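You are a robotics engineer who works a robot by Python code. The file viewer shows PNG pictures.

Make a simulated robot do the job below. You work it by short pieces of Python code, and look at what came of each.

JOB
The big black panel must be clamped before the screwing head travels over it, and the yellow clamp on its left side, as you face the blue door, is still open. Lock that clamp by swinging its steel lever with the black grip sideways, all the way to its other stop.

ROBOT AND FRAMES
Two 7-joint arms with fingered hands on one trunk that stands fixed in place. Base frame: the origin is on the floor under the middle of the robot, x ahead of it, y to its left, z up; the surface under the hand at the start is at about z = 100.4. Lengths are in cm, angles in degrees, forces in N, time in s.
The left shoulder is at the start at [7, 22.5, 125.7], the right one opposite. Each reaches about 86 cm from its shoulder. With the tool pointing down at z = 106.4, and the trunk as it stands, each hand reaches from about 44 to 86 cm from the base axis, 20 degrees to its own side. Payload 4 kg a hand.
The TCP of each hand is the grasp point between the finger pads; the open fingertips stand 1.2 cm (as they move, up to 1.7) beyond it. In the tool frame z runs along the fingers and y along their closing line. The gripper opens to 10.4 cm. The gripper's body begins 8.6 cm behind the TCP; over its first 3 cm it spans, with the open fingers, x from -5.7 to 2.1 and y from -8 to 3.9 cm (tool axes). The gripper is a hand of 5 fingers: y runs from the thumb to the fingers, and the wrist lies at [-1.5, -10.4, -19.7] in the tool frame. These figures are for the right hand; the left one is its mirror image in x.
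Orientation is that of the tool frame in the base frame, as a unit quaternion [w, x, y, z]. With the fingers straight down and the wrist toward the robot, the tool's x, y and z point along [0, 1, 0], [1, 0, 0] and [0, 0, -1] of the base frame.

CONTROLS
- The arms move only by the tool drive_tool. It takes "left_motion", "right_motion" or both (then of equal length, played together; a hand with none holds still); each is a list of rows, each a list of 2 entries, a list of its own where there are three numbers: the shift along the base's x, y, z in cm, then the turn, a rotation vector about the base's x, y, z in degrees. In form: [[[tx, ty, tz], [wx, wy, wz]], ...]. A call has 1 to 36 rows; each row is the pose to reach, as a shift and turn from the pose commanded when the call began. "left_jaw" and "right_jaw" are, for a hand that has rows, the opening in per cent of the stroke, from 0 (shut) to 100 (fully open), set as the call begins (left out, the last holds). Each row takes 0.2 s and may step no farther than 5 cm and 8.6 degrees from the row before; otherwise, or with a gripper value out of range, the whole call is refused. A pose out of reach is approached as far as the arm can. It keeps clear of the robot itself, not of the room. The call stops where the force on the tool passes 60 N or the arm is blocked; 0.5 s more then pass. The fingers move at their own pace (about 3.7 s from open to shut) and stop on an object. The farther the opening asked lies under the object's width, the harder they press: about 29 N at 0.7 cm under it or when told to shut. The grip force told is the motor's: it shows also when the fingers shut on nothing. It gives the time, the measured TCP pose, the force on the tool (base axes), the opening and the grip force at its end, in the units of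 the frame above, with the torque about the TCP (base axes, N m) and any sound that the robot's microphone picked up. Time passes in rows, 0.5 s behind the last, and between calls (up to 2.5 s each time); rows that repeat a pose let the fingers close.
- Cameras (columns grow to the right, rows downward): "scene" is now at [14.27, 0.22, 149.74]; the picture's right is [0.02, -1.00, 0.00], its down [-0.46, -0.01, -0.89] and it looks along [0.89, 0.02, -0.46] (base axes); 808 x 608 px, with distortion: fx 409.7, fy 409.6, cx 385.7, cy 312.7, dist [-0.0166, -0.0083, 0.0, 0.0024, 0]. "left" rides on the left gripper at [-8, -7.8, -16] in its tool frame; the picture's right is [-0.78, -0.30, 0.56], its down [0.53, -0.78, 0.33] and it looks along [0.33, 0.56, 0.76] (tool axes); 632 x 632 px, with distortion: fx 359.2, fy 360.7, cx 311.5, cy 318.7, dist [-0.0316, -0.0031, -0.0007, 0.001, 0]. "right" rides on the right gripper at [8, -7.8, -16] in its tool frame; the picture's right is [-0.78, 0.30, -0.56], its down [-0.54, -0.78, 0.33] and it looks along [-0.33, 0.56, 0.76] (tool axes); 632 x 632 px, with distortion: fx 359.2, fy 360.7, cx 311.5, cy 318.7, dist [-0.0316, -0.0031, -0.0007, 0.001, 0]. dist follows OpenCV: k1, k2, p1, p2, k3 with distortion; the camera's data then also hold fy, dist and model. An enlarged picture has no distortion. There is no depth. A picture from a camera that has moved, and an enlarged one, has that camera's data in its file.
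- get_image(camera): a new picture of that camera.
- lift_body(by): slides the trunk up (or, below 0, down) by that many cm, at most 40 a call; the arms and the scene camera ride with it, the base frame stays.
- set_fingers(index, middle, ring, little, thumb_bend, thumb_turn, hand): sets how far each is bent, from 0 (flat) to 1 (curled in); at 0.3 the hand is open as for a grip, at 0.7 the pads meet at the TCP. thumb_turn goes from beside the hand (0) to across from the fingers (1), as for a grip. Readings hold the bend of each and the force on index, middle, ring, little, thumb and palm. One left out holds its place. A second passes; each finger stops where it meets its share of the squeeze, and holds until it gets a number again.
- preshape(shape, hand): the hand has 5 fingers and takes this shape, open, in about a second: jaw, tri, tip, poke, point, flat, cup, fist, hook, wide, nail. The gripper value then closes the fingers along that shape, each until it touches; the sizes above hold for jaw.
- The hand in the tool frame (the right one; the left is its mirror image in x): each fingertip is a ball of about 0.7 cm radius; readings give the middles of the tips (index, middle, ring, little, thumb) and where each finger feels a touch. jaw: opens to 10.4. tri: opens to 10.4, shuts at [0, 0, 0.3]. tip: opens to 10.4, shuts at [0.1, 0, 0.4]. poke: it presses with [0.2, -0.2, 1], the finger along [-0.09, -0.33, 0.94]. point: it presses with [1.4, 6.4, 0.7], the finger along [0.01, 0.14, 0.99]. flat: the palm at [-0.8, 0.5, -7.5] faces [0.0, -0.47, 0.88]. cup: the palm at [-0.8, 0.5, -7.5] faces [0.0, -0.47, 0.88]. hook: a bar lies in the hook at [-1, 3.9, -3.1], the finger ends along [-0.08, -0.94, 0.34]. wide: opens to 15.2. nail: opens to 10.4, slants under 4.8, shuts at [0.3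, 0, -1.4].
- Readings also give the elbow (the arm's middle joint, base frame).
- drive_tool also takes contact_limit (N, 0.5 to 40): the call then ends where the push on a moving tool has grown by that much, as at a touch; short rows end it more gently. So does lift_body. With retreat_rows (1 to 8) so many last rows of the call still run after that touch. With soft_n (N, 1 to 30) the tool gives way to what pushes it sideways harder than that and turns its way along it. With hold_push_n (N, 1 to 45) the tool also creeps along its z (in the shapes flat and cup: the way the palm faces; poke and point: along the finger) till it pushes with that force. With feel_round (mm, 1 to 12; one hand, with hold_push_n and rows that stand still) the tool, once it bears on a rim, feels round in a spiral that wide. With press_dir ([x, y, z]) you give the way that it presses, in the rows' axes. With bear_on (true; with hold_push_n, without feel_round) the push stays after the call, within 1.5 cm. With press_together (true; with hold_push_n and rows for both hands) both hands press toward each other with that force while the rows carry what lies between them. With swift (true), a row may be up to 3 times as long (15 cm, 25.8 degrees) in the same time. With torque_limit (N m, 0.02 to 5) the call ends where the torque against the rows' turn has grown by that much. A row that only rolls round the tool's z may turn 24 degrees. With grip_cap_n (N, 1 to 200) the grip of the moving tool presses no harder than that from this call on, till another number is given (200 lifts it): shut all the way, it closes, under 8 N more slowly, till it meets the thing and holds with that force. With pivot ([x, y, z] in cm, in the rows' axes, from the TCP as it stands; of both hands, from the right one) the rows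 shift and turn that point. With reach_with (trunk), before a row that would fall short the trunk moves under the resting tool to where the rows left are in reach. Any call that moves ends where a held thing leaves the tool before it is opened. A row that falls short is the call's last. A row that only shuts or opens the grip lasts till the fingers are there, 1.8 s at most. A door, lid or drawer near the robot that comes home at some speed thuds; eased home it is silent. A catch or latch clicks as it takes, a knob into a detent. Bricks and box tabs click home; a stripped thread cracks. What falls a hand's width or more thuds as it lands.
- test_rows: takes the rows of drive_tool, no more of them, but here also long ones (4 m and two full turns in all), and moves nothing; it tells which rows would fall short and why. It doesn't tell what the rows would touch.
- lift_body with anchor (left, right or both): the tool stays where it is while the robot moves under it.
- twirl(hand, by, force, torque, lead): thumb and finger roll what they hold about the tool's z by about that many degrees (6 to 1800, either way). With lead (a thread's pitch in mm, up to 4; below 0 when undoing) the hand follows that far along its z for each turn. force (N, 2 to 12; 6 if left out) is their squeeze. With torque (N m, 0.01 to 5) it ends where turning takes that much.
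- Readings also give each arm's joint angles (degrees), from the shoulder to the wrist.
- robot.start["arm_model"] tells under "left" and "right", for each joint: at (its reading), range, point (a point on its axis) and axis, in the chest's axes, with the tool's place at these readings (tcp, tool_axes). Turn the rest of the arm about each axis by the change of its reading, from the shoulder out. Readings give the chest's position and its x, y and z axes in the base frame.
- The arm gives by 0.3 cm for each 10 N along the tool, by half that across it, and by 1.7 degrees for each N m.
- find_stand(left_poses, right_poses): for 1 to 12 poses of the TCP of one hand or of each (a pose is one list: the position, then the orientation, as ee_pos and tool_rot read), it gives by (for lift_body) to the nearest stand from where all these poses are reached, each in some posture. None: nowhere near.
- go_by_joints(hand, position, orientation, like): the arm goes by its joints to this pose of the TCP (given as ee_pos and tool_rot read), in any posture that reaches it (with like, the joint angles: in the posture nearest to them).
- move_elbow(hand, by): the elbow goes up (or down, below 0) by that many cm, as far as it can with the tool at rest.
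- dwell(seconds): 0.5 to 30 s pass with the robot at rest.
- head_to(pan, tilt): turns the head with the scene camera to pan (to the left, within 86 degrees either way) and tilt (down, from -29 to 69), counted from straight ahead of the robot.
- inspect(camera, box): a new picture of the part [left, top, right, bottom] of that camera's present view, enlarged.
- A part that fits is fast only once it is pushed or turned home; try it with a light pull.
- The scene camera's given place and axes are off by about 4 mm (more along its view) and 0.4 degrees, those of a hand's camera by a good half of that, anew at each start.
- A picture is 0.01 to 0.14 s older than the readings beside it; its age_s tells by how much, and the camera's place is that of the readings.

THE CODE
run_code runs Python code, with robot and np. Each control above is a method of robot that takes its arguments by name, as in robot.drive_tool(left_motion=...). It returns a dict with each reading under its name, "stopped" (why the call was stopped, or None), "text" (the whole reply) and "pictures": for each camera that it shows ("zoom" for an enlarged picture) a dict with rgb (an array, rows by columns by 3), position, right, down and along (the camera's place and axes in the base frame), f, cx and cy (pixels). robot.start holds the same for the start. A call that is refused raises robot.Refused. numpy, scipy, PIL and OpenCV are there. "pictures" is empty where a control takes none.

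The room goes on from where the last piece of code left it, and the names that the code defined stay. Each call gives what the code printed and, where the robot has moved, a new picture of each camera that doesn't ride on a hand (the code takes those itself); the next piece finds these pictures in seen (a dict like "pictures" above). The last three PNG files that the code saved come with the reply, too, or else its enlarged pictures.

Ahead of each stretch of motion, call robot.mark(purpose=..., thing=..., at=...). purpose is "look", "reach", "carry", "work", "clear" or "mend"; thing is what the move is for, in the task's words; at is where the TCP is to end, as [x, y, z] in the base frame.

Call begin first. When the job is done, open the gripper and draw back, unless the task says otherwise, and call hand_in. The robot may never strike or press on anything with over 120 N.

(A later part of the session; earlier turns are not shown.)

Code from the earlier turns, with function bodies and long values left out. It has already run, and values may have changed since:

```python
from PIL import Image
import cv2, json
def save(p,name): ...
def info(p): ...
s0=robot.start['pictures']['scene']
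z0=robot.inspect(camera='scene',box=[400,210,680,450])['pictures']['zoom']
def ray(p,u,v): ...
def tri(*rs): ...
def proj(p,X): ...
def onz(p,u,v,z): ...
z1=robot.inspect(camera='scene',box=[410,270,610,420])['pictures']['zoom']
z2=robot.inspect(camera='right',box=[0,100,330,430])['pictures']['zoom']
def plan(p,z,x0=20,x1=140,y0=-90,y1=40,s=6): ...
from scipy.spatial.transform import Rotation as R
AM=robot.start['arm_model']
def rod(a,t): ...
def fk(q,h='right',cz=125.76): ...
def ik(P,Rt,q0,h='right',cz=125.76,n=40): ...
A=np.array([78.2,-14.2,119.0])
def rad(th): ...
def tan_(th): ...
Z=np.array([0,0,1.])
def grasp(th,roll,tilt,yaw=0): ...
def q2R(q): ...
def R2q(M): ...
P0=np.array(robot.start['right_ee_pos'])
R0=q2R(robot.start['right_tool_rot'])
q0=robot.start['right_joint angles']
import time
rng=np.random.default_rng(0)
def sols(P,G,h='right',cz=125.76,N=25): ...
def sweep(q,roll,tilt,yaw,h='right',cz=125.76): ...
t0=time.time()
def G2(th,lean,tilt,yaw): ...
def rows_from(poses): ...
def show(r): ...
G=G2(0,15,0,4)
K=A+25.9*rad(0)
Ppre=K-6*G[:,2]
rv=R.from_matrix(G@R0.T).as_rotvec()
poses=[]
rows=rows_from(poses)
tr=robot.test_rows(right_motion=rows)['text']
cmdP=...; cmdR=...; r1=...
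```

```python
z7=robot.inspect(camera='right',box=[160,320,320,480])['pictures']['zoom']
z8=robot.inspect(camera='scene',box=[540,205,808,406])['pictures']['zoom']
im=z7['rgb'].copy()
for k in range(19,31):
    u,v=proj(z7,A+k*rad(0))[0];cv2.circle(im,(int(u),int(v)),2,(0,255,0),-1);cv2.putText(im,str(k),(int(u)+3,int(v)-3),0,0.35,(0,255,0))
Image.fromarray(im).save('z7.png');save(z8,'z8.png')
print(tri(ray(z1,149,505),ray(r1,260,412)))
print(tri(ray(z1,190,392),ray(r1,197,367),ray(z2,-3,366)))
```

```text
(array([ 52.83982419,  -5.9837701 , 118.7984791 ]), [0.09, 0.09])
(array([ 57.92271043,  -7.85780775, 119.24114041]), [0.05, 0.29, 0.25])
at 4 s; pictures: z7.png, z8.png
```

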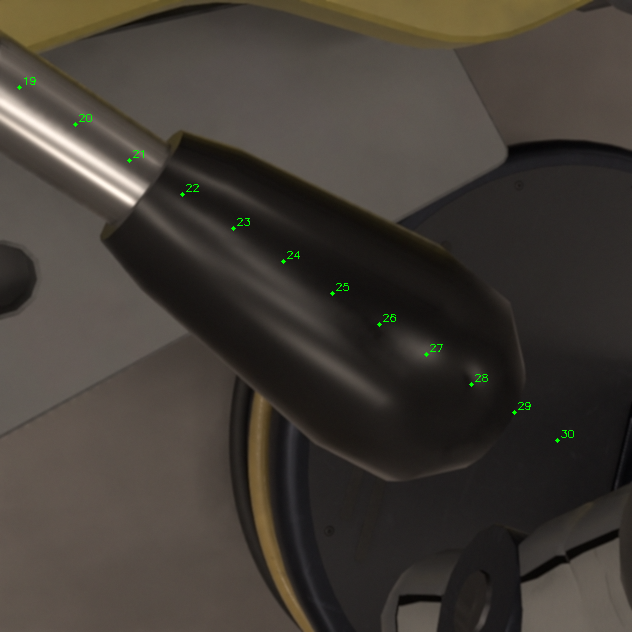

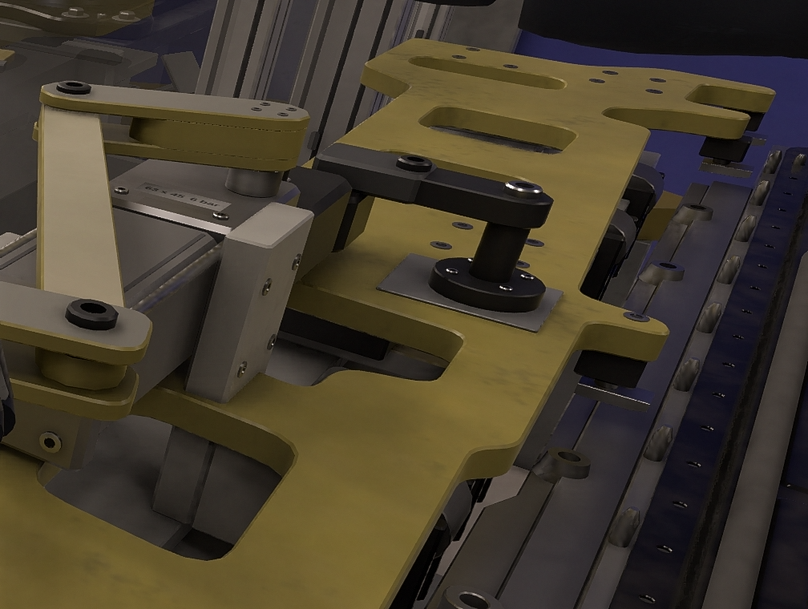

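```python
a0=162.15;A=np.array([78.2,-14.2,118.85])
G=G2(0,15,0,4);Pg=A+25.7*rad(0)+0.7*G[:,2]
rv=R.from_matrix(G@cmdR.T).as_rotvec()
poses=[(cmdP+(Pg-cmdP)*s,R.from_rotvec(rv*s).as_matrix()@cmdR) for s in [3*t*t-2*t**3 for t in np.linspace(0,1,8)[1:]]]
robot.mark(purpose='reach',thing='black grip of the clamp lever',at=Pg.tolist())
r=robot.drive_tool(right_motion=rows_from(poses),right_jaw=65);show(r)
cmdP,cmdR=poses[-1]
if r['stopped'] is None and np.linalg.norm(r['right_force'])<4:
    r=robot.drive_tool(right_motion=[[[0,0,0],[0,0,0]]],right_jaw=0);show(r)
r2=robot.get_image(camera='right')['pictures']['right'];save(r2,'r2.png')
save(robot.inspect(camera='scene',box=[360,270,600,450])['pictures']['zoom'],'z9.png')
```

```text
stopped None
time_s: 6.1
right_ee_pos: [53.88, -6.21, 118.16]
right_tool_rot: [-0.131, 0.984, -0.121, 0.017]
right_force: [-0.1, 0.3, -0.1]
right_wrist_torque: [-0.05, -0.02, -0.02]
right_opening: 6.88
right_grip_force: 0.1
right_shape: jaw
right_bend: [0.44, 0.44, 0.44, 0.44, 0.43, 0.99]
right_finger forces: [0.0, 0.0, 0.1, 0.0, 0.0, 0.0]
right_fingertips: [[0.58, 4.12, 0.43], [-1.07, 4.0, 0.34], [-2.69, 4.22, 0.0], [-4.21, 4.39, -1.37], [0.01, -4.05, 0.37]]
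right_joint angles: [125.1, 8.1, -118.7, 75.4, -58.0, 100.6, -21.5]
right_elbow: [34.51, -25.45, 143.84]
right joints allow a turn about the tool's z of: [200.0, -150.0]
trunk travel left (down, up): [-75.2, 18.8]
chest position: [0.01, -0.0, 125.78]
head pan, tilt: [1.4, 27.5]
stopped None
time_s: 8.6
right_ee_pos: [53.8, -6.4, 118.28]
right_tool_rot: [-0.132, 0.984, -0.119, 0.017]
right_force: [-0.7, 0.1, 0.6]
right_mean force: [-0.4, -0.83, 0.16]
right_wrist_torque: [0.01, -0.01, 0.03]
right_opening: 2.67
right_grip_force: 23.4
right_shape: jaw
right_bend: [0.59, 0.58, 0.61, 0.63, 0.58, 1.0]
right_finger forces: [13.6, 5.6, 3.6, 0.0, 21.7, 0.0]
right_fingertips: [[0.78, 2.2, 0.42], [-1.11, 2.28, 0.4], [-2.65, 1.91, 0.21], [-4.38, 1.87, -1.22], [0.09, -2.24, 0.29]]
right_touch: [[0.58, 1.86, 0.51], [-1.07, 1.8, 0.42], [-2.43, 1.64, 0.09], -, [-0.01, -1.74, 0.37]]
right_joint angles: [125.2, 8.2, -118.7, 75.5, -58.1, 100.6, -21.5]
right_elbow: [34.51, -25.45, 143.84]
right joints allow a turn about the tool's z of: [200.0, -150.0]
trunk travel left (down, up): [-75.2, 18.8]
chest position: [-0.02, -0.02, 125.78]
head pan, tilt: [1.4, 27.5]
at 9 s; pictures: scene, r2.png, z9.png
```

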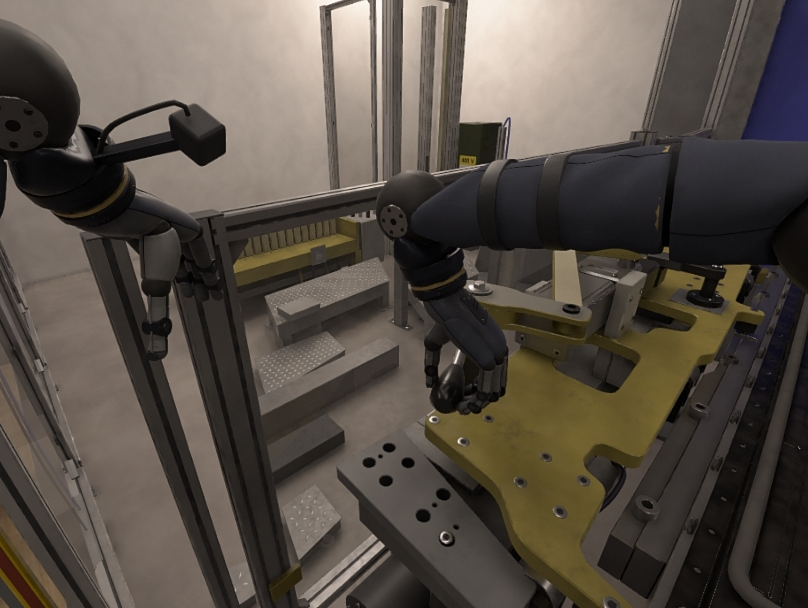

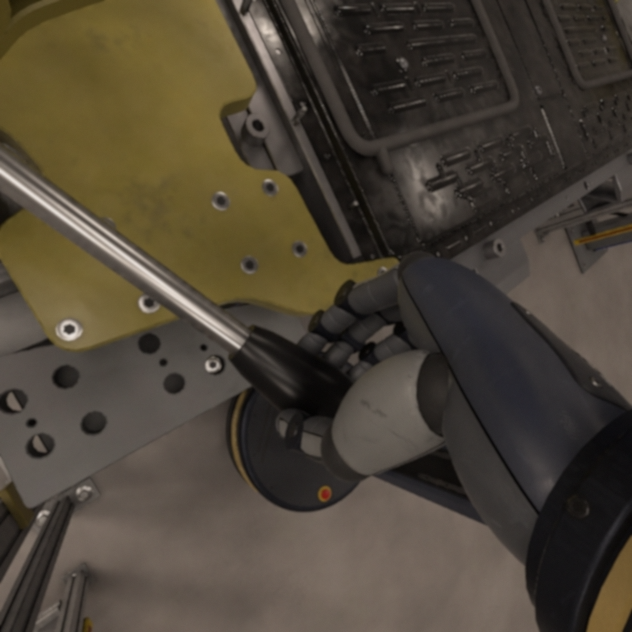

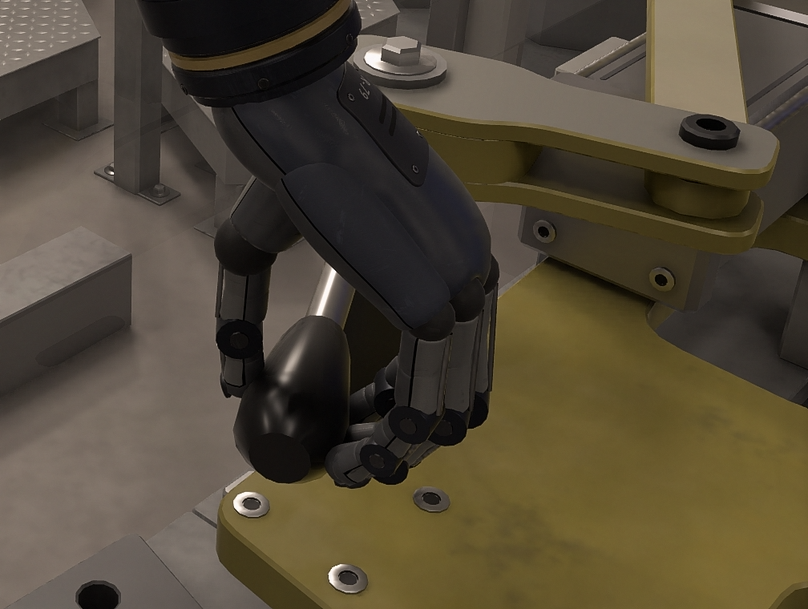

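```python
Pg0=cmdP.copy();G0=cmdR.copy()
def arc(th):
    M=rod(Z,np.radians(th));return A+M@(Pg0-A),M@G0
def ang(P):
    d=np.array(P)-A;e=Pg0-A
    return np.degrees(np.arctan2(e[0]*d[1]-e[1]*d[0],e[:2]@d[:2])),np.hypot(*d[:2])
poses=[arc(t) for t in np.arange(1,25,1.0)]
robot.mark(purpose='work',thing='steel lever with the black grip',at=poses[-1][0].tolist())
r=robot.drive_tool(right_motion=rows_from(poses),contact_limit=22);show(r)
if r['stopped'] is None: cmdP,cmdR=poses[-1]
print(ang(r['right_ee_pos']))
r3=robot.get_image(camera='right')['pictures']['right'];save(r3,'r3.png')
z10=robot.inspect(camera='scene',box=[420,230,740,470])['pictures']['zoom'];save(z10,'z10.png')
```

```text
stopped stopped in row 6 (right hand): the force on the tool changed by as much as was asked; the commanded pose now lies on the row's line, as far along as the tool got
time_s: 10.3
right_ee_pos: [53.43, -6.81, 118.29]
right_tool_rot: [-0.135, 0.988, -0.08, 0.014]
right_force: [4.7, 8.7, 3.8]
right_wrist_torque: [-0.04, 0.04, -0.01]
right_opening: 2.25
right_grip_force: 28.8
right_shape: jaw
right_bend: [0.64, 0.65, 0.68, 0.63, 0.55, 0.99]
right_finger forces: [14.4, 3.7, 0.3, 0.1, 25.8, 0.0]
right_fingertips: [[0.61, 1.65, 0.29], [-1.07, 1.58, 0.22], [-2.66, 1.15, -0.1], [-4.38, 1.87, -1.22], [0.3, -2.62, 0.33]]
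right_touch: [[0.61, 1.23, 0.38], [-1.09, 1.12, 0.28], [-2.27, 0.81, 0.08], -, [0.26, -2.18, 0.37]]
right_joint angles: [125.8, 10.5, -117.9, 79.1, -60.2, 99.5, -24.5]
right_elbow: [34.2, -26.77, 143.98]
right joints allow a turn about the tool's z of: [210.0, -150.0]
trunk travel left (down, up): [-75.3, 18.7]
chest position: [0.14, 0.26, 125.79]
head pan, tilt: [1.4, 27.5]
stopped in row 6 (right hand): the force on the tool changed by as much as was asked; the commanded pose now lies on the row's line, as far along as the tool got
(np.float64(1.6405229680088247), np.float64(25.84888779038665))
at 10 s; pictures: scene, r3.png, z10.png
```

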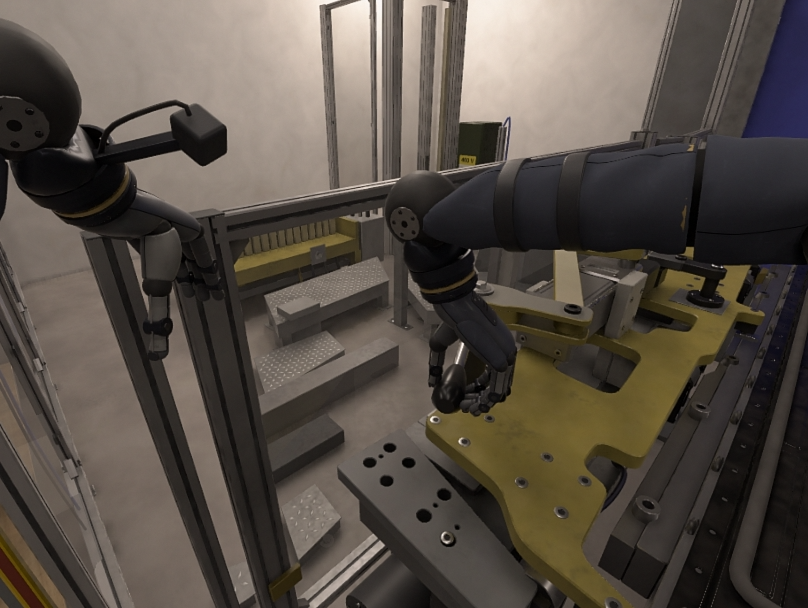

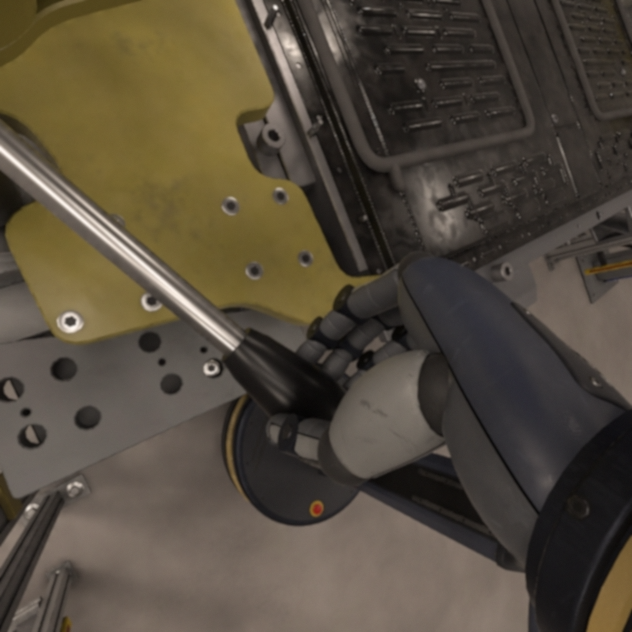

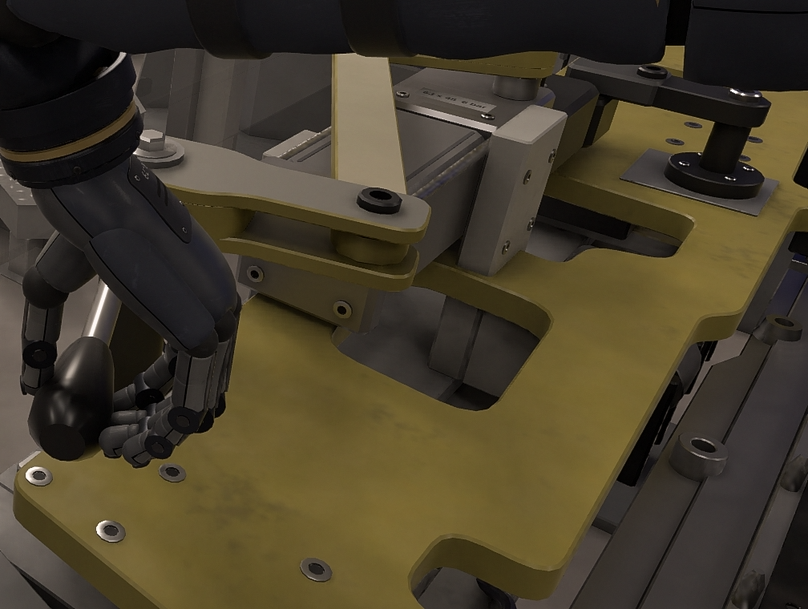

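```python
print(onz(z1,652,150,121.84),onz(z10,380,195,121.84))
print(onz(z1,281,50,122.39),onz(z10,151,133,122.39))
print(onz(z1,134,548,118.85),onz(z10,64,442,118.85))
M=q2R(r['right_tool_rot']);print(np.degrees(R.from_matrix(M@G0.T).as_rotvec()))
# left swing feasibility
q=np.array(r['right_joint angles'])
for k in (1,0.5,0):
    qq=q.copy()
    for th in range(0,-81,-10):
        P=arc(th)[0];Gm=rod(Z,np.radians(k*th))@G0
        qq,e=ik(P,Gm,qq)
        print(k,th,np.round(P,1),round(e,1),np.round(qq),np.round(fk(qq)[2][5]),np.round(P+Gm@[8,-7.8,-16]))
print('rail',onz(s0,225,212,136.3),onz(s0,400,180,136.3),onz(s0,630,141,136.3))
```

```text
[ 70.45708509 -26.66532963 121.84      ] [ 70.63897498 -26.67855098 121.84      ]
[ 78.40529037 -14.11188209 122.39      ] [ 78.58945744 -14.10449484 122.39      ]
[ 50.85153275  -5.43446488 118.85      ] [ 50.8561036  -5.4882891 118.85     ]
[ 0.50810532 -0.45850379  4.54574601]
1 0 [ 53.8  -6.1 118.2] 0.0 [ 125.    8. -118.   75.  -58.  101.  -21.] [ 54.  -1. 140.] [ 62.  -5. 136.]
1 -10 [ 55.5  -2.  118.2] 0.0 [ 121.   -1. -119.   61.  -54.  105.  -15.] [ 56.   3. 140.] [ 64.  -2. 136.]
1 -20 [ 58.    1.7 118.2] 0.0 [ 116.  -12. -120.   39.  -52.  111.  -13.] [ 60.   7. 140.] [ 67.   0. 136.]
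1 -30 [ 61.1   5.  118.2] 1.8 [ 110.  -22. -126.   17.  -49.  114.  -12.] [ 61.   8. 140.] [ 69.   2. 136.]
1 -40 [ 64.7   7.7 118.2] 5.0 [104. -22. -85.  13. -88. 114.  -1.] [ 62.   8. 140.] [ 72.   3. 136.]
1 -50 [ 68.7   9.7 118.2] 8.1 [104. -22. -90.  12. -81. 106.   7.] [ 62.   7. 139.] [ 75.   4. 136.]
1 -60 [ 73.   11.  118.2] 11.1 [103. -22. -90.   9. -79.  99.  15.] [ 63.   6. 139.] [ 78.   4. 136.]
1 -70 [ 77.4  11.5 118.2] 13.9 [102. -17. -89.  16. -78.  93.  27.] [ 64.   5. 138.] [ 82.   4. 136.]
1 -80 [ 81.9  11.2 118.2] 16.5 [101. -15. -88.  16. -77.  86.  35.] [ 65.   3. 137.] [ 85.   3. 136.]
0.5 0 [ 53.8  -6.1 118.2] 0.0 [ 125.    8. -118.   75.  -58.  101.  -21.] [ 54.  -1. 140.] [ 62.  -5. 136.]
0.5 -10 [ 55.5  -2.  118.2] 0.0 [ 122.   -1. -118.   62.  -56.  104.  -19.] [ 56.   3. 140.] [ 64.  -1. 136.]
0.5 -20 [ 58.    1.7 118.2] 0.0 [ 117.  -11. -119.   43.  -55.  109.  -21.] [ 59.   7. 140.] [ 67.   2. 136.]
0.5 -30 [ 61.1   5.  118.2] 1.3 [ 110.  -22. -120.   18.  -59.  114.  -26.] [ 61.   9. 140.] [ 70.   4. 136.]
0.5 -40 [ 64.7   7.7 118.2] 4.4 [104. -22. -90.  16. -89. 113. -21.] [ 61.   9. 140.] [ 73.   6. 136.]
0.5 -50 [ 68.7   9.7 118.2] 7.5 [104. -22. -90.  15. -89. 107. -17.] [ 61.   9. 139.] [ 77.   7. 136.]
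0.5 -60 [ 73.   11.  118.2] 10.5 [103. -22. -90.  13. -89. 100. -14.] [ 62.   8. 139.] [ 81.   8. 136.]
0.5 -70 [ 77.4  11.5 118.2] 13.3 [102. -22. -90.  10. -90.  94. -11.] [ 63.   7. 138.] [ 85.   8. 136.]
0.5 -80 [ 81.9  11.2 118.2] 16.1 [101. -17. -90.  16. -89.  91.  -4.] [ 64.   5. 137.] [ 89.   7. 136.]
0 0 [ 53.8  -6.1 118.2] 0.0 [ 125.    8. -118.   75.  -58.  101.  -21.] [ 54.  -1. 140.] [ 62.  -5. 136.]
0 -10 [ 55.5  -2.  118.2] 0.0 [ 122.   -0. -118.   64.  -58.  103.  -24.] [ 55.   3. 140.] [ 64.  -1. 136.]
0 -20 [ 58.    1.7 118.2] 0.0 [ 118.  -10. -118.   47.  -59.  107.  -29.] [ 58.   7. 140.] [ 67.   3. 136.]
0 -30 [ 61.1   5.  118.2] 0.5 [ 109.  -22. -111.   19.  -73.  114.  -41.] [ 60.  10. 140.] [ 70.   6. 136.]
0 -40 [ 64.7   7.7 118.2] 3.5 [105. -22. -90.  18. -95. 111. -40.] [ 60.  10. 140.] [ 73.   9. 136.]
0 -50 [ 68.7   9.7 118.2] 6.4 [104. -22. -90.  17. -97. 105. -41.] [ 61.  10. 139.] [ 77.  11. 136.]
0 -60 [ 73.   11.  118.2] 9.1 [103. -22. -90.  15. -98.  98. -42.] [ 61.   9. 138.] [ 82.  12. 136.]
0 -70 [ 77.4  11.5 118.2] 11.8 [ 102.  -22.  -90.   13. -100.   91.  -44.] [ 62.   8. 137.] [ 86.  13. 136.]
0 -80 [ 81.9  11.2 118.2] 14.3 [ 101.  -22.  -90.   10. -103.   85.  -46.] [ 63.   6. 136.] [ 90.  13. 136.]
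rail [ 69.22425186  23.46130609 136.3       ] [ 94.42032441  -0.51878684 136.3       ] [184.02876874 -88.60463144 136.3       ]
at 10 s; pictures: none, as the robot has not moved
```

```python
def crop(p,box,s):
    return np.array(Image.fromarray(p['rgb']).crop(box).resize(((box[2]-box[0])*s,(box[3]-box[1])*s),Image.BICUBIC))
def gam(im):return (255*(im/255.)**0.65).astype(np.uint8)
z11=robot.inspect(camera='scene',box=[170,160,410,340])['pictures']['zoom']
z12=robot.inspect(camera='left',box=[70,0,350,280])['pictures']['zoom']
l1=robot.get_image(camera='left')['pictures']['left']
Image.fromarray(gam(z11['rgb'])).save('z11.png');Image.fromarray(gam(z12['rgb'])).save('z12.png');Image.fromarray(gam(l1['rgb'])).save('l1.png')
```

```text
at 10 s; pictures: z11.png, z12.png, l1.png
```

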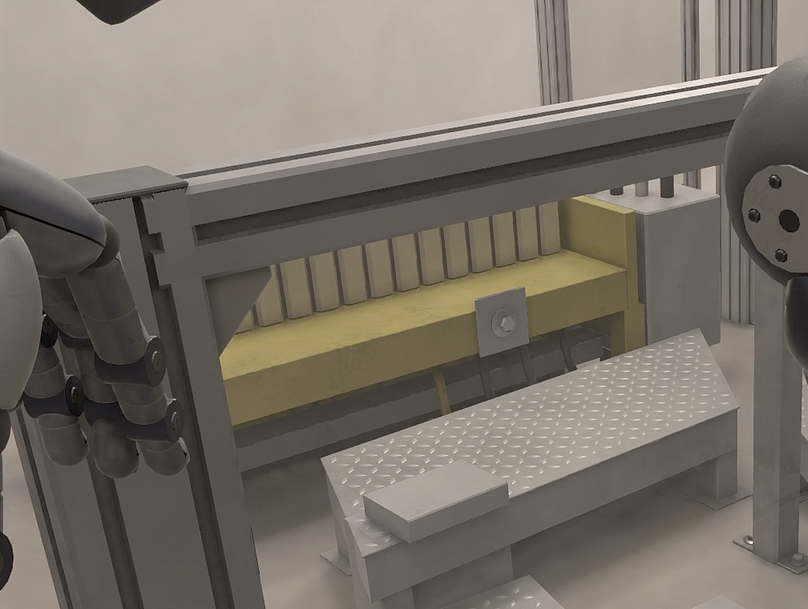

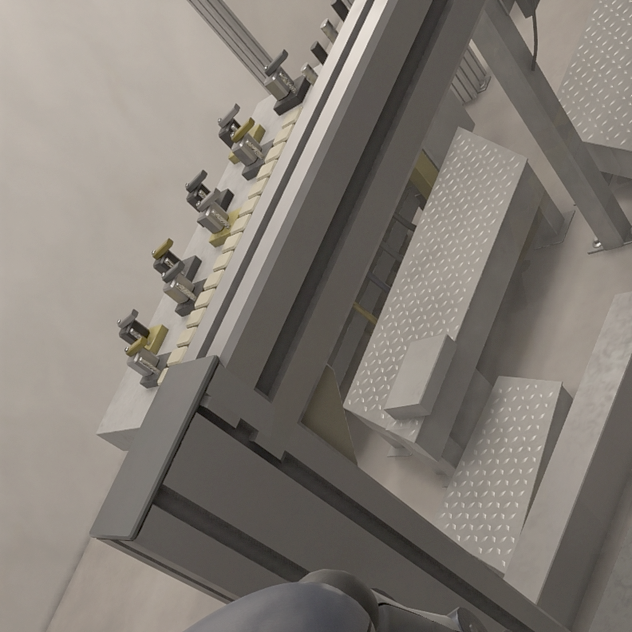

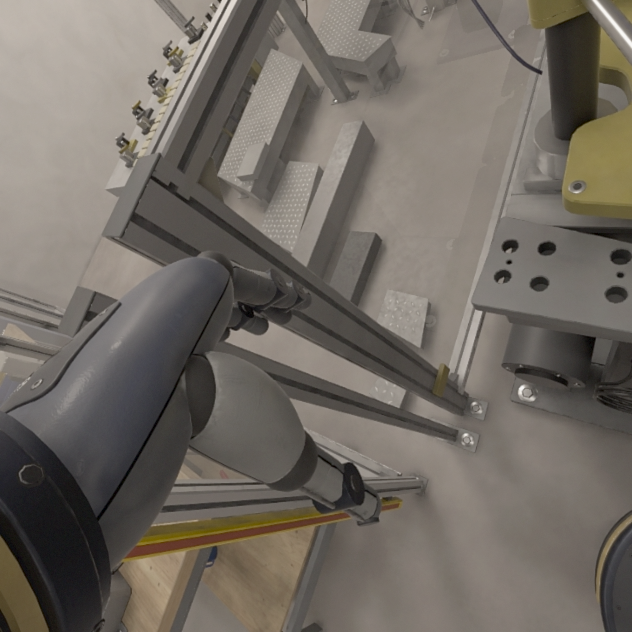

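```python
c=tri(ray(z11,188,181),ray(z12,217,357));print('cap',c)
c2=tri(ray(z11,190,197),ray(z12,229,364));print('rail near top',c2)
print('rail near bottom',tri(ray(z11,203,279),ray(z12,299,423)))
zt=c2[0][2]
E1=onz(z11,190,197,zt);E2=onz(z11,745,87,zt);E3=onz(z12,402,0,zt);print(E1,E2,E3)
dF=(E2-E1)/np.linalg.norm(E2-E1);nF=np.array([dF[1],-dF[0],0]);print(dF,nF,'A dist',(A-E1)@nF)
def fd(P):return float((np.array(P)-E1)@nF)
def pose(th,lean,tilt,yaw):
    Gm=G2(th,lean,tilt,yaw);return A+25.7*rad(th)+0.7*Gm[:,2],Gm
for kl,kt,ky in [(0.8,0,0),(0.5,0.3,0.2),(0.3,0.5,0.3),(0.0,0.6,0.4)]:
    qq=np.array(r['right_joint angles']);print(kl,kt,ky)
    for th in range(0,-71,-10):
        P,Gm=pose(th,15-kl*th,-kt*th,4-ky*th)
        qq,e=ik(P,Gm,qq);W=fk(qq)[2][5];C=P+Gm@[8,-7.8,-16]
        print(th,np.round(P,1),round(e,1),np.round(qq),'W',np.round(W),'fence: cam %.1f thumb %.1f tip %.1f'%(fd(C),fd(P+Gm@[0,-6,-4]),fd(A+29*rad(th))),'Lcam %.1f'%np.linalg.norm(W-l1['position']))
```

```text
cap (array([ 76.29185186,  27.05491083, 134.27561306]), [0.36, 0.36])
rail near top (array([ 77.7107365 ,  27.61168482, 133.1853939 ]), [0.28, 0.28])
rail near bottom (array([ 76.35237202,  27.18757949, 129.6287285 ]), [0.34, 0.34])
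[ 78.06452744  27.45979615 133.1853939 ] [107.40371391   1.49347457 133.1853939 ] [ 92.49584907  12.53772299 133.1853939 ]
[ 0.74883915 -0.66275178  0.        ] [-0.66275178 -0.74883915  0.        ] A dist 31.106701657556275
0.8 0 0
0 [ 53.8  -6.1 118.2] 0.0 [ 125.    8. -118.   75.  -58.  101.  -21.] W [ 54.  -1. 140.] fence: cam 34.5 thumb 37.0 tip 42.7 Lcam 20.3
-10 [ 55.6  -1.9 118.2] 0.0 [ 122.    5. -116.   68.  -54.   97.  -13.] W [ 55.   0. 140.] fence: cam 33.6 thumb 33.1 tip 38.0 Lcam 20.2
-20 [ 58.1   1.9 118.2] 0.0 [ 120.    2. -115.   62.  -52.   91.   -4.] W [ 56.   2. 141.] fence: cam 32.9 thumb 29.3 tip 33.0 Lcam 20.3
-30 [ 61.3   5.2 118.3] 0.0 [ 119.   -1. -115.   57.  -52.   85.    4.] W [ 57.   3. 140.] fence: cam 32.2 thumb 25.7 tip 27.9 Lcam 20.4
-40 [ 64.9   7.9 118.4] 0.0 [ 117.   -6. -116.   51.  -54.   77.   13.] W [ 58.   5. 139.] fence: cam 31.3 thumb 22.2 tip 22.9 Lcam 20.7
-50 [ 69.    9.9 118.4] 0.0 [ 114.  -11. -119.   42.  -56.   71.   21.] W [ 59.   7. 138.] fence: cam 30.2 thumb 19.0 tip 18.2 Lcam 21.3
-60 [ 73.4  11.1 118.5] 0.0 [ 110.  -19. -122.   27.  -59.   67.   27.] W [ 61.   9. 137.] fence: cam 28.7 thumb 16.1 tip 13.9 Lcam 22.7
-70 [ 77.9  11.6 118.6] 1.4 [  99.  -22.  -90.   18. -104.   66.   36.] W [ 61.  10. 134.] fence: cam 26.7 thumb 13.4 tip 10.1 Lcam 24.2
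0.5 0.3 0.2
0 [ 53.8  -6.1 118.2] 0.0 [ 125.    8. -118.   75.  -58.  101.  -21.] W [ 54.  -1. 140.] fence: cam 34.5 thumb 37.0 tip 42.7 Lcam 20.3
-10 [ 55.6  -2.  118.2] 0.0 [ 123.    3. -118.   68.  -56.   98.  -12.] W [ 54.   2. 140.] fence: cam 32.9 thumb 33.0 tip 38.0 Lcam 19.0
-20 [ 58.1   1.8 118.2] 0.0 [ 121.   -3. -118.   59.  -55.   96.   -5.] W [ 56.   5. 140.] fence: cam 31.2 thumb 28.8 tip 33.0 Lcam 18.4
-30 [ 61.3   5.1 118.3] 0.0 [ 118.  -10. -119.   47.  -55.   94.    2.] W [ 57.   7. 140.] fence: cam 29.3 thumb 24.7 tip 27.9 Lcam 18.7
-40 [ 64.9   7.7 118.3] 0.0 [ 113.  -20. -121.   26.  -56.   96.    4.] W [ 59.  10. 140.] fence: cam 27.4 thumb 20.8 tip 22.9 Lcam 20.1
-50 [ 69.    9.7 118.3] 1.9 [104. -22. -90.  20. -93.  95.  13.] W [ 60.  11. 139.] fence: cam 25.3 thumb 17.0 tip 18.2 Lcam 20.7
-60 [ 73.3  11.  118.4] 4.3 [102. -22. -90.  20. -98.  87.  23.] W [ 60.  11. 137.] fence: cam 23.0 thumb 13.6 tip 13.9 Lcam 21.6
-70 [ 77.8  11.4 118.4] 6.9 [ 100.  -22.  -90.   19. -104.   79.   32.] W [ 61.  10. 136.] fence: cam 20.6 thumb 10.6 tip 10.1 Lcam 23.0
0.3 0.5 0.3
0 [ 53.8  -6.1 118.2] 0.0 [ 125.    8. -118.   75.  -58.  101.  -21.] W [ 54.  -1. 140.] fence: cam 34.5 thumb 37.0 tip 42.7 Lcam 20.3
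-10 [ 55.6  -2.  118.2] 0.0 [ 124.    1. -118.   68.  -57.   99.  -12.] W [ 54.   3. 140.] fence: cam 32.5 thumb 32.9 tip 38.0 Lcam 18.2
-20 [ 58.1   1.7 118.2] 0.0 [ 122.   -6. -119.   58.  -57.   98.   -5.] W [ 55.   7. 140.] fence: cam 30.2 thumb 28.6 tip 33.0 Lcam 17.3
-30 [ 61.3   5.  118.2] 0.0 [ 117.  -16. -121.   41.  -58.  100.   -0.] W [ 57.  10. 140.] fence: cam 27.6 thumb 24.2 tip 27.9 Lcam 18.0
-40 [ 64.9   7.6 118.3] 1.3 [104. -22. -90.  24. -97. 108.   5.] W [ 58.  13. 139.] fence: cam 24.7 thumb 19.9 tip 22.9 Lcam 19.1
-50 [ 68.9   9.6 118.3] 4.3 [ 103.  -22.  -90.   25. -101.  101.   14.] W [ 58.  13. 138.] fence: cam 21.7 thumb 15.9 tip 18.2 Lcam 19.6
-60 [ 73.3  10.8 118.3] 7.4 [ 100.  -22.  -85.   24. -111.   95.   22.] W [ 59.  12. 136.] fence: cam 18.5 thumb 12.1 tip 13.9 Lcam 20.8
-70 [ 77.7  11.3 118.4] 10.6 [  99.  -22.  -86.   22. -114.   89.   29.] W [ 60.  12. 135.] fence: cam 15.2 thumb 8.8 tip 10.1 Lcam 22.4
0.0 0.6 0.4
0 [ 53.8  -6.1 118.2] 0.0 [ 125.    8. -118.   75.  -58.  101.  -21.] W [ 54.  -1. 140.] fence: cam 34.5 thumb 37.0 tip 42.7 Lcam 20.3
-10 [ 55.6  -2.  118.2] 0.0 [ 124.   -1. -119.   67.  -58.  101.  -13.] W [ 54.   4. 140.] fence: cam 31.7 thumb 32.7 tip 38.0 Lcam 17.7
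-20 [ 58.1   1.7 118.2] 0.0 [ 121.  -11. -121.   53.  -58.  103.   -8.] W [ 55.   9. 139.] fence: cam 28.4 thumb 28.2 tip 33.0 Lcam 17.0
-30 [ 61.2   4.9 118.2] 0.2 [ 109.  -22. -107.   27.  -81.  114.   -8.] W [ 57.  13. 139.] fence: cam 24.7 thumb 23.5 tip 27.9 Lcam 18.6
-40 [ 64.9   7.5 118.2] 3.6 [ 103.  -22.  -90.   28. -103.  113.    1.] W [ 57.  14. 138.] fence: cam 20.7 thumb 19.0 tip 22.9 Lcam 18.6
-50 [ 68.9   9.5 118.3] 7.2 [ 101.  -22.  -86.   28. -112.  109.    7.] W [ 57.  14. 137.] fence: cam 16.6 thumb 14.6 tip 18.2 Lcam 19.4
-60 [ 73.2  10.7 118.3] 10.8 [ 100.  -22.  -86.   27. -117.  104.   12.] W [ 58.  14. 135.] fence: cam 12.4 thumb 10.5 tip 13.9 Lcam 20.7
-70 [ 77.6  11.2 118.3] 14.4 [  98.  -22.  -85.   25. -124.   99.   16.] W [ 59.  13. 134.] fence: cam 8.3 thumb 7.0 tip 10.1 Lcam 22.2
at 10 s; pictures: none, as the robot has not moved
```

```python
cmdP=np.array([53.35,-7.25,118.2]);cmdR=arc(4.7)[1]
def lp(th):
    return pose(th,15+0.9*max(0,-th-6),0,4)
poses=[]
ths=np.arange(1.5,-18.1,-1.0)
for i,t in enumerate(ths):
    P,Gm=lp(t);extra=2.2*max(0,1-(i+1)/4)
    poses.append((P,rod(Z,np.radians(extra))@Gm))
robot.mark(purpose='work',thing='steel lever with the black grip',at=poses[-1][0].tolist())
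r=robot.drive_tool(right_motion=rows_from(poses),contact_limit=28);show(r)
if r['stopped'] is None: cmdP,cmdR=poses[-1]
print(ang(r['right_ee_pos']),poses[-1][0])
r3=robot.get_image(camera='right')['pictures']['right'];save(r3,'r3.png')
z10=robot.inspect(camera='scene',box=[340,220,740,520])['pictures']['zoom'];save(z10,'z10.png')
l2=robot.get_image(camera='left')['pictures']['left'];save(l2,'l2.png')
```

```text
stopped None
time_s: 14.8
right_ee_pos: [56.97, 0.3, 118.84]
right_tool_rot: [-0.202, 0.942, -0.261, 0.055]
right_force: [-5.9, -7.5, 12.8]
right_wrist_torque: [-0.37, 0.31, 0.04]
right_opening: 2.73
right_grip_force: 28.8
right_shape: jaw
right_bend: [0.57, 0.57, 0.6, 0.63, 0.6, 1.0]
right_finger forces: [19.7, 11.3, 5.7, 0.1, 24.8, 0.0]
right_fingertips: [[0.58, 2.24, 0.42], [-1.06, 2.44, 0.4], [-2.76, 2.02, -0.01], [-4.38, 1.87, -1.22], [0.15, -1.68, 0.19]]
right_touch: [[0.58, 2.02, 0.56], [-1.07, 1.95, 0.64], [-2.37, 1.69, 0.53], -, [0.08, -1.29, 0.25]]
right_joint angles: [120.2, -0.1, -115.6, 59.1, -53.0, 99.3, -8.2]
right_elbow: [36.0, -20.68, 141.68]
right joints allow a turn about the tool's z of: [360.0, -260.0]
trunk travel left (down, up): [-75.3, 18.7]
chest position: [-0.26, -0.21, 125.71]
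head pan, tilt: [1.4, 27.5]
(np.float64(-16.08018979139456), np.float64(25.70919874286245)) [ 57.39415649   0.92518681 118.21740351]
at 15 s; pictures: scene, r3.png, z10.png, l2.png
```

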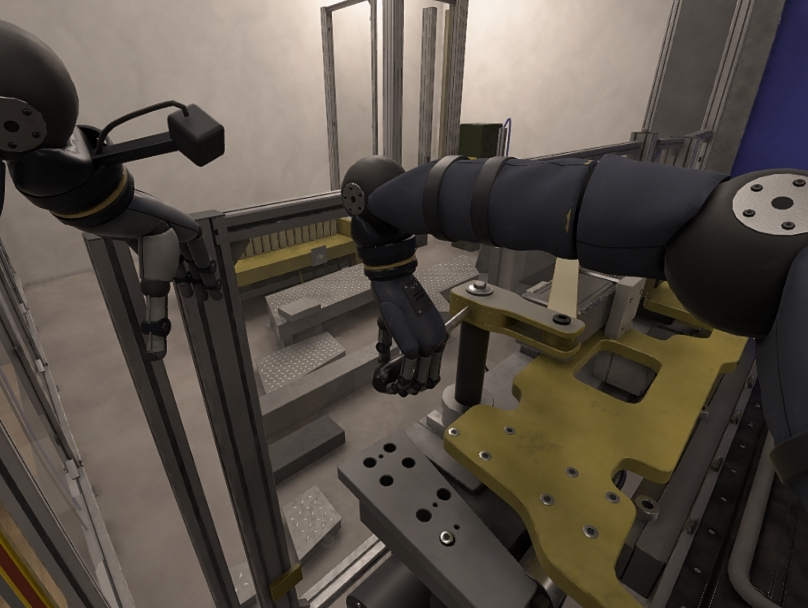

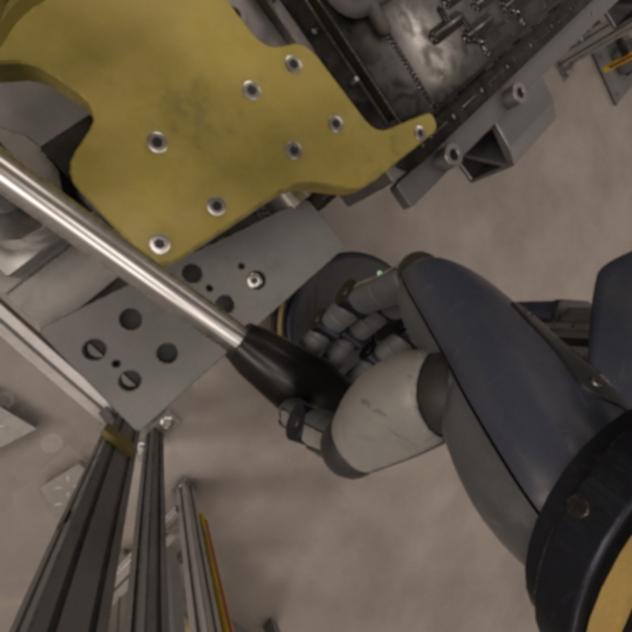

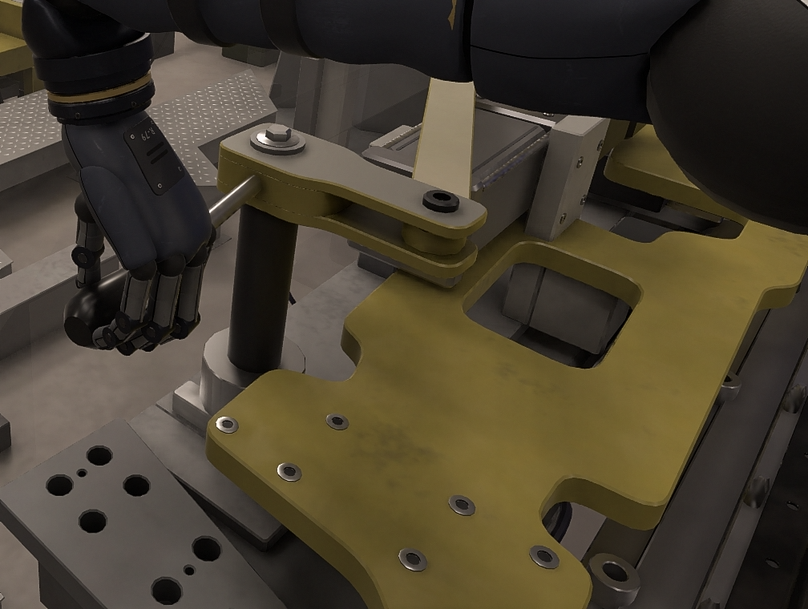

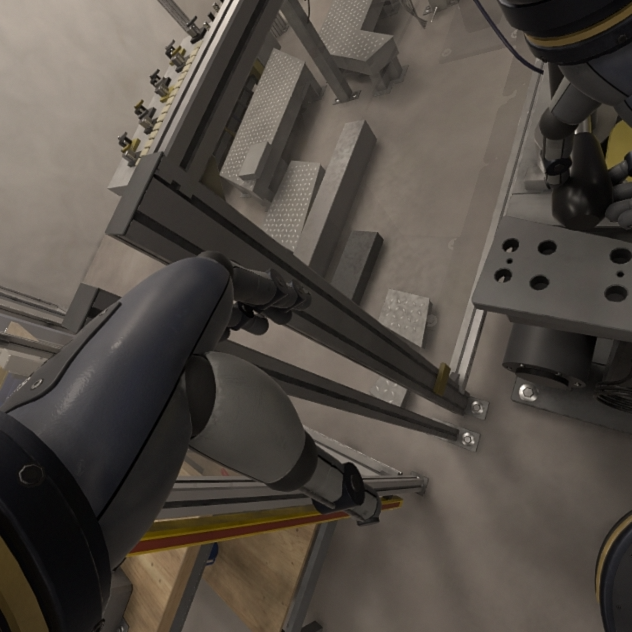

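```python
Pm=np.array(r['right_ee_pos']);Mm=q2R(r['right_tool_rot'])
tips=np.array(r['right_fingertips'])@Mm.T+Pm
za=robot.inspect(camera='scene',box=[355,325,475,415])['pictures']['zoom']
zb=robot.inspect(camera='left',box=[502,110,632,240])['pictures']['zoom']
zc=robot.inspect(camera='right',box=[210,290,400,480])['pictures']['zoom']
B=onz(z10,441,196,121.84);Aq=onz(z10,278,130,122.39);print(B,Aq)
def lever(B,Aq):return np.degrees(np.arctan2(*(B-Aq)[1::-1])-np.arctan2(-26.665+14.112,70.457-78.405))
thn=lever(B,Aq);print(thn)
for p,n in ((za,'za'),(zb,'zb'),(zc,'zc')):
    im=gam(p['rgb']).copy()
    for u,v in proj(p,tips):cv2.circle(im,(int(u),int(v)),4,(255,0,0),-1)
    for k in range(19,30):
        u,v=proj(p,A+k*rad(thn))[0];cv2.circle(im,(int(u),int(v)),2,(0,255,0),-1)
    Image.fromarray(im).save(n+'.png')
print((A+25.7*rad(thn)-Pm)@Mm)
```

```text
[ 67.25636921 -24.0620181  121.84      ] [ 77.91856374 -14.00501188 122.39      ]
-14.332912469969129
[-0.02965982  0.8754453  -0.40392379]
at 15 s; pictures: za.png, zb.png, zc.png
```

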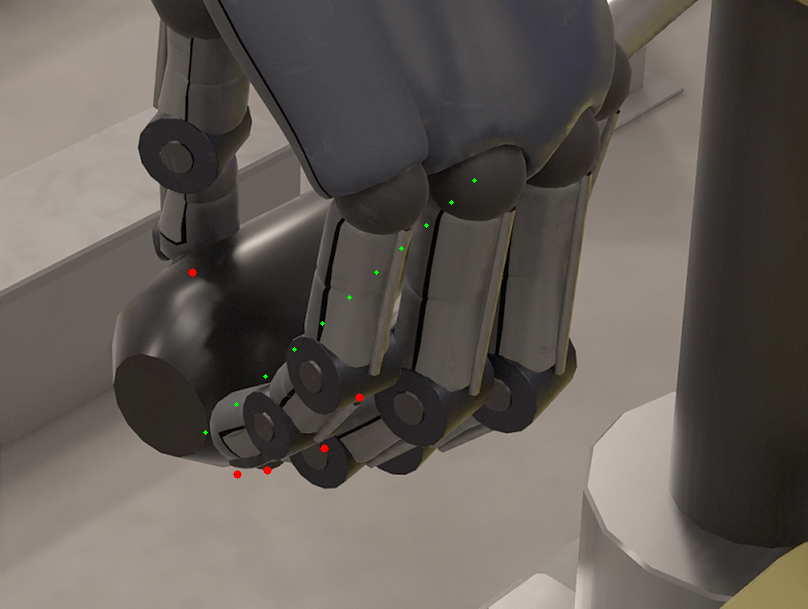

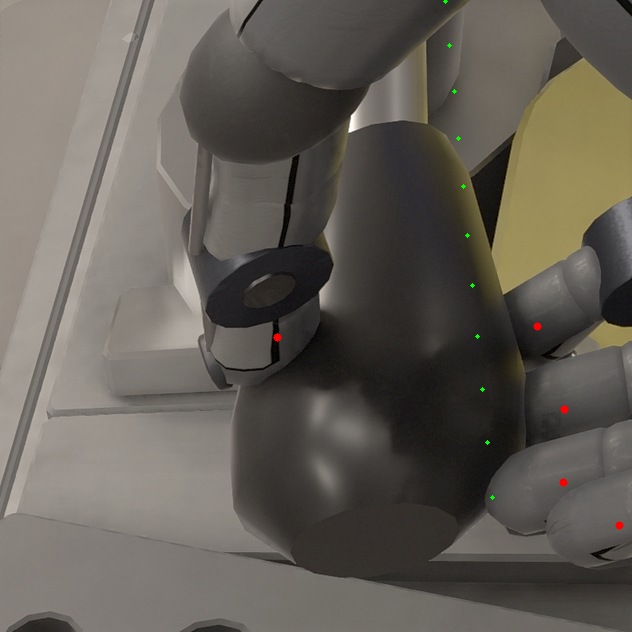

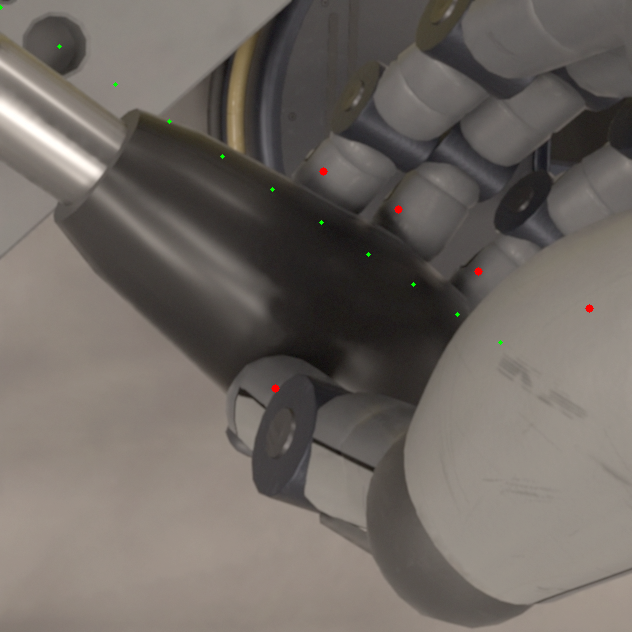

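```python
def lp2(th):
    d=-17.5-th
    P,Gm=pose(th,25.35+0.72*d,0.12*d,4+0.1*d)
    return P+Z*min(0.3,0.06*d),Gm
ths=np.arange(-18.5,-50,-1.0)
poses=[lp2(t) for t in ths]
rows=rows_from(poses)
tr=robot.test_rows(right_motion=rows)['text'];print(tr)
if 'every row' in tr:
    robot.mark(purpose='work',thing='steel lever with the black grip',at=poses[-1][0].tolist())
    r=robot.drive_tool(right_motion=rows,contact_limit=20);show(r)
    if r['stopped'] is None: cmdP,cmdR=poses[-1]
    print(ang(r['right_ee_pos']),poses[-1][0])
    r4=robot.get_image(camera='right')['pictures']['right'];save(r4,'r4.png')
    z13=robot.inspect(camera='scene',box=[280,220,760,580])['pictures']['zoom'];save(z13,'z13.png')
    l3=robot.get_image(camera='left')['pictures']['left'];save(l3,'l3.png')
```

```text
every row is in reach
right fingertips at the last pose, as now bent (base frame): [[68.0, 8.5, 116.7], [67.1, 10.0, 116.6], [66.4, 11.6, 117.1], [64.9, 12.5, 117.8], [70.0, 10.1, 119.8]]
stopped stopped in row 14 (right hand): the force on the tool changed by as much as was asked; the commanded pose now lies on the row's line, as far along as the tool got
time_s: 18.4
right_ee_pos: [60.16, 4.11, 119.38]
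right_tool_rot: [-0.26, 0.893, -0.349, 0.111]
right_force: [-9.6, -8.6, 8.0]
right_wrist_torque: [-0.05, 0.12, 0.03]
right_opening: 2.51
right_grip_force: 9.1
right_shape: jaw
right_bend: [0.59, 0.57, 0.6, 0.63, 0.62, 1.0]
right_finger forces: [10.3, 5.7, 2.7, 0.1, 11.6, 0.0]
right_fingertips: [[0.65, 2.18, 0.38], [-1.13, 2.4, 0.38], [-2.76, 2.02, -0.01], [-4.38, 1.87, -1.22], [0.05, -1.14, -0.04]]
right_touch: [[0.66, 1.86, 0.62], [-1.05, 2.1, 0.97], [-2.4, 1.91, 0.77], -, [-0.16, -0.98, 0.75]]
right_joint angles: [111.7, -2.6, -99.6, 50.5, -67.2, 100.2, 5.4]
right_elbow: [37.92, -18.98, 137.48]
right joints allow a turn about the tool's z of: [360.0, -280.0]
trunk travel left (down, up): [-75.3, 18.7]
chest position: [-0.3, -0.26, 125.76]
head pan, tilt: [1.4, 27.5]
heard: click
stopped in row 14 (right hand): the force on the tool changed by as much as was asked; the commanded pose now lies on the row's line, as far along as the tool got
(np.float64(-27.172852273796103), np.float64(25.704040538405632)) [ 68.77916467   9.73713126 118.68620388]
at 18 s; pictures: scene, r4.png, z13.png, l3.png
```

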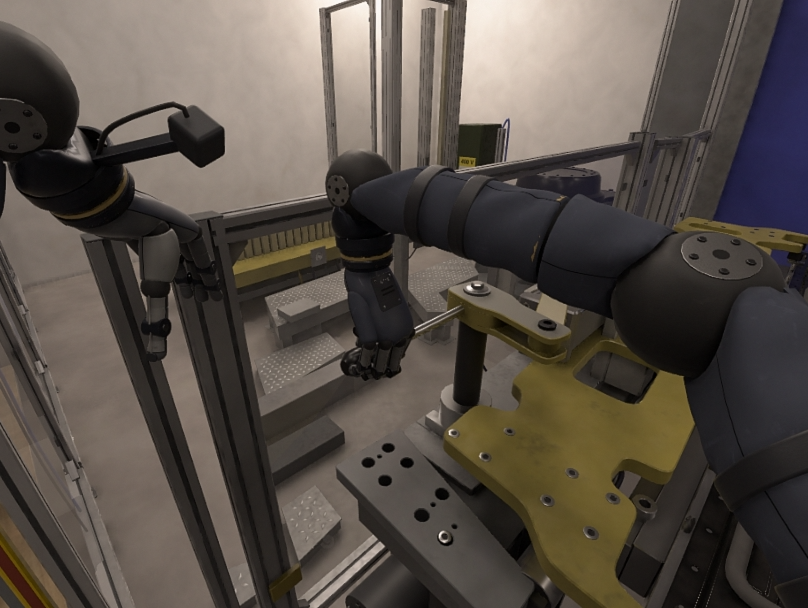

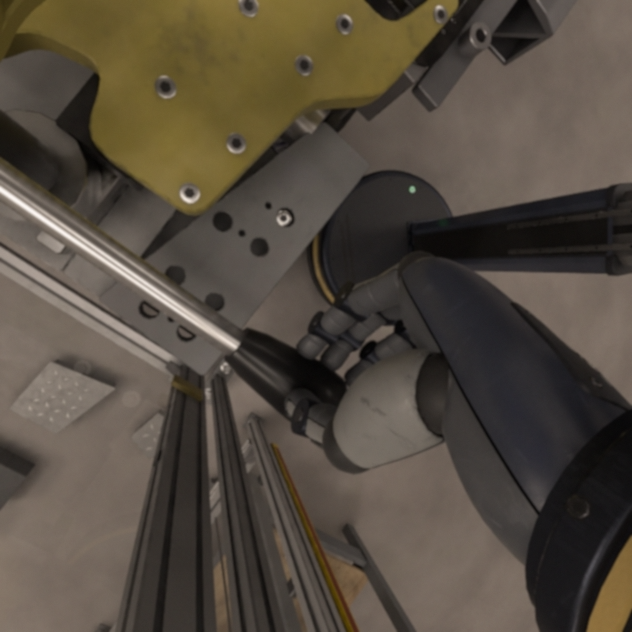

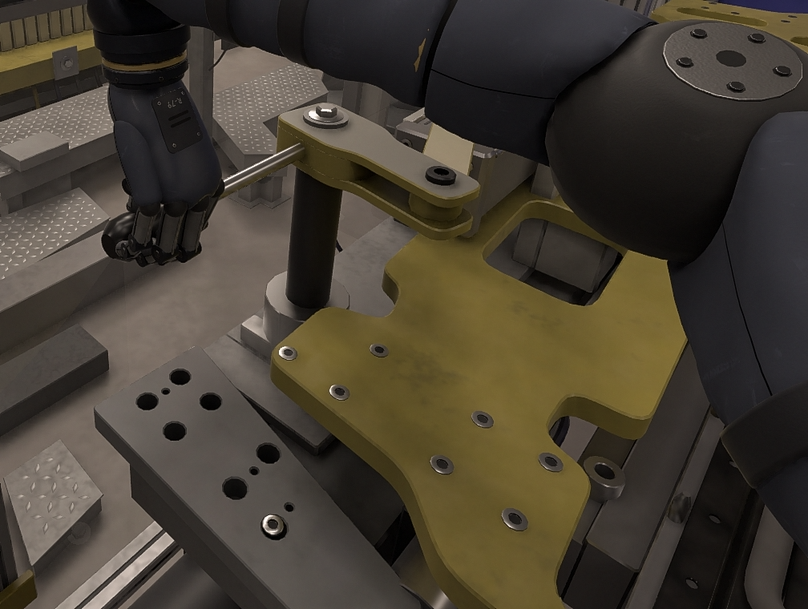

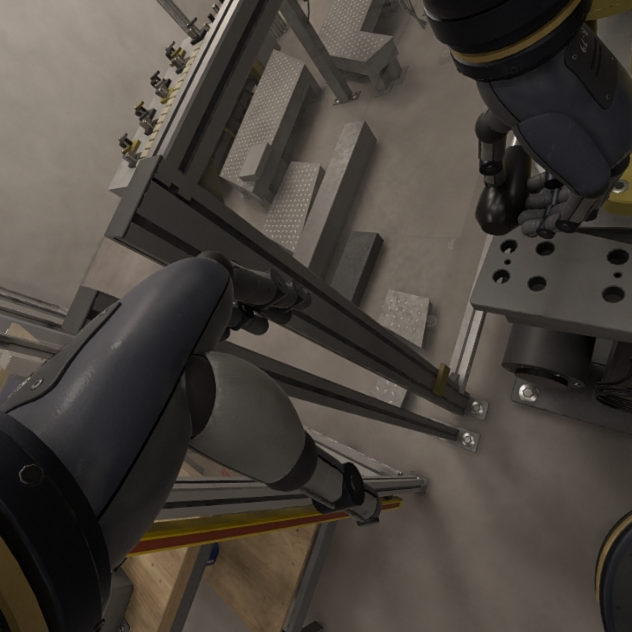

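```python
B=onz(z13,441,171,121.84);Aq=onz(z13,327,108,122.39);print(B,Aq,lever(B,Aq))
def rodang(p,a,b,z=118.95):
    d=onz(p,*b,z)-onz(p,*a,z);return np.degrees(np.arctan2(d[1],d[0]))
print('rod start',rodang(r1,(0,238),(197,367)),'mid',rodang(r3,(0,169),(238,340)),'now',rodang(r4,(0,178),(235,343)))
print('plate',onz(z0,136,529,101.6),onz(z10,227,424,101.6),onz(z13,287,352,101.6))
zd=robot.inspect(camera='scene',box=[330,260,590,455])['pictures']['zoom'];Image.fromarray(gam(zd['rgb'])).save('zd.png')
ze=robot.inspect(camera='left',box=[450,100,610,260])['pictures']['zoom'];Image.fromarray(gam(ze['rgb'])).save('ze.png')
zf=robot.inspect(camera='right',box=[300,0,500,200])['pictures']['zoom'];Image.fromarray(gam(zf['rgb'])).save('zf.png')
```

```text
[ 65.55045688 -21.82422342 121.84      ] [ 77.9332689  -14.08447025 122.39      ] -25.65280008266273
rod start 163.22584204520157 mid 145.37244130932402 now 133.82670658289447
plate [ 67.68556422  -6.77015071 101.6       ] [ 64.87020989  -9.68119315 101.6       ] [ 64.66281263  -9.87266424 101.6       ]
at 18 s; pictures: zd.png, ze.png, zf.png
```

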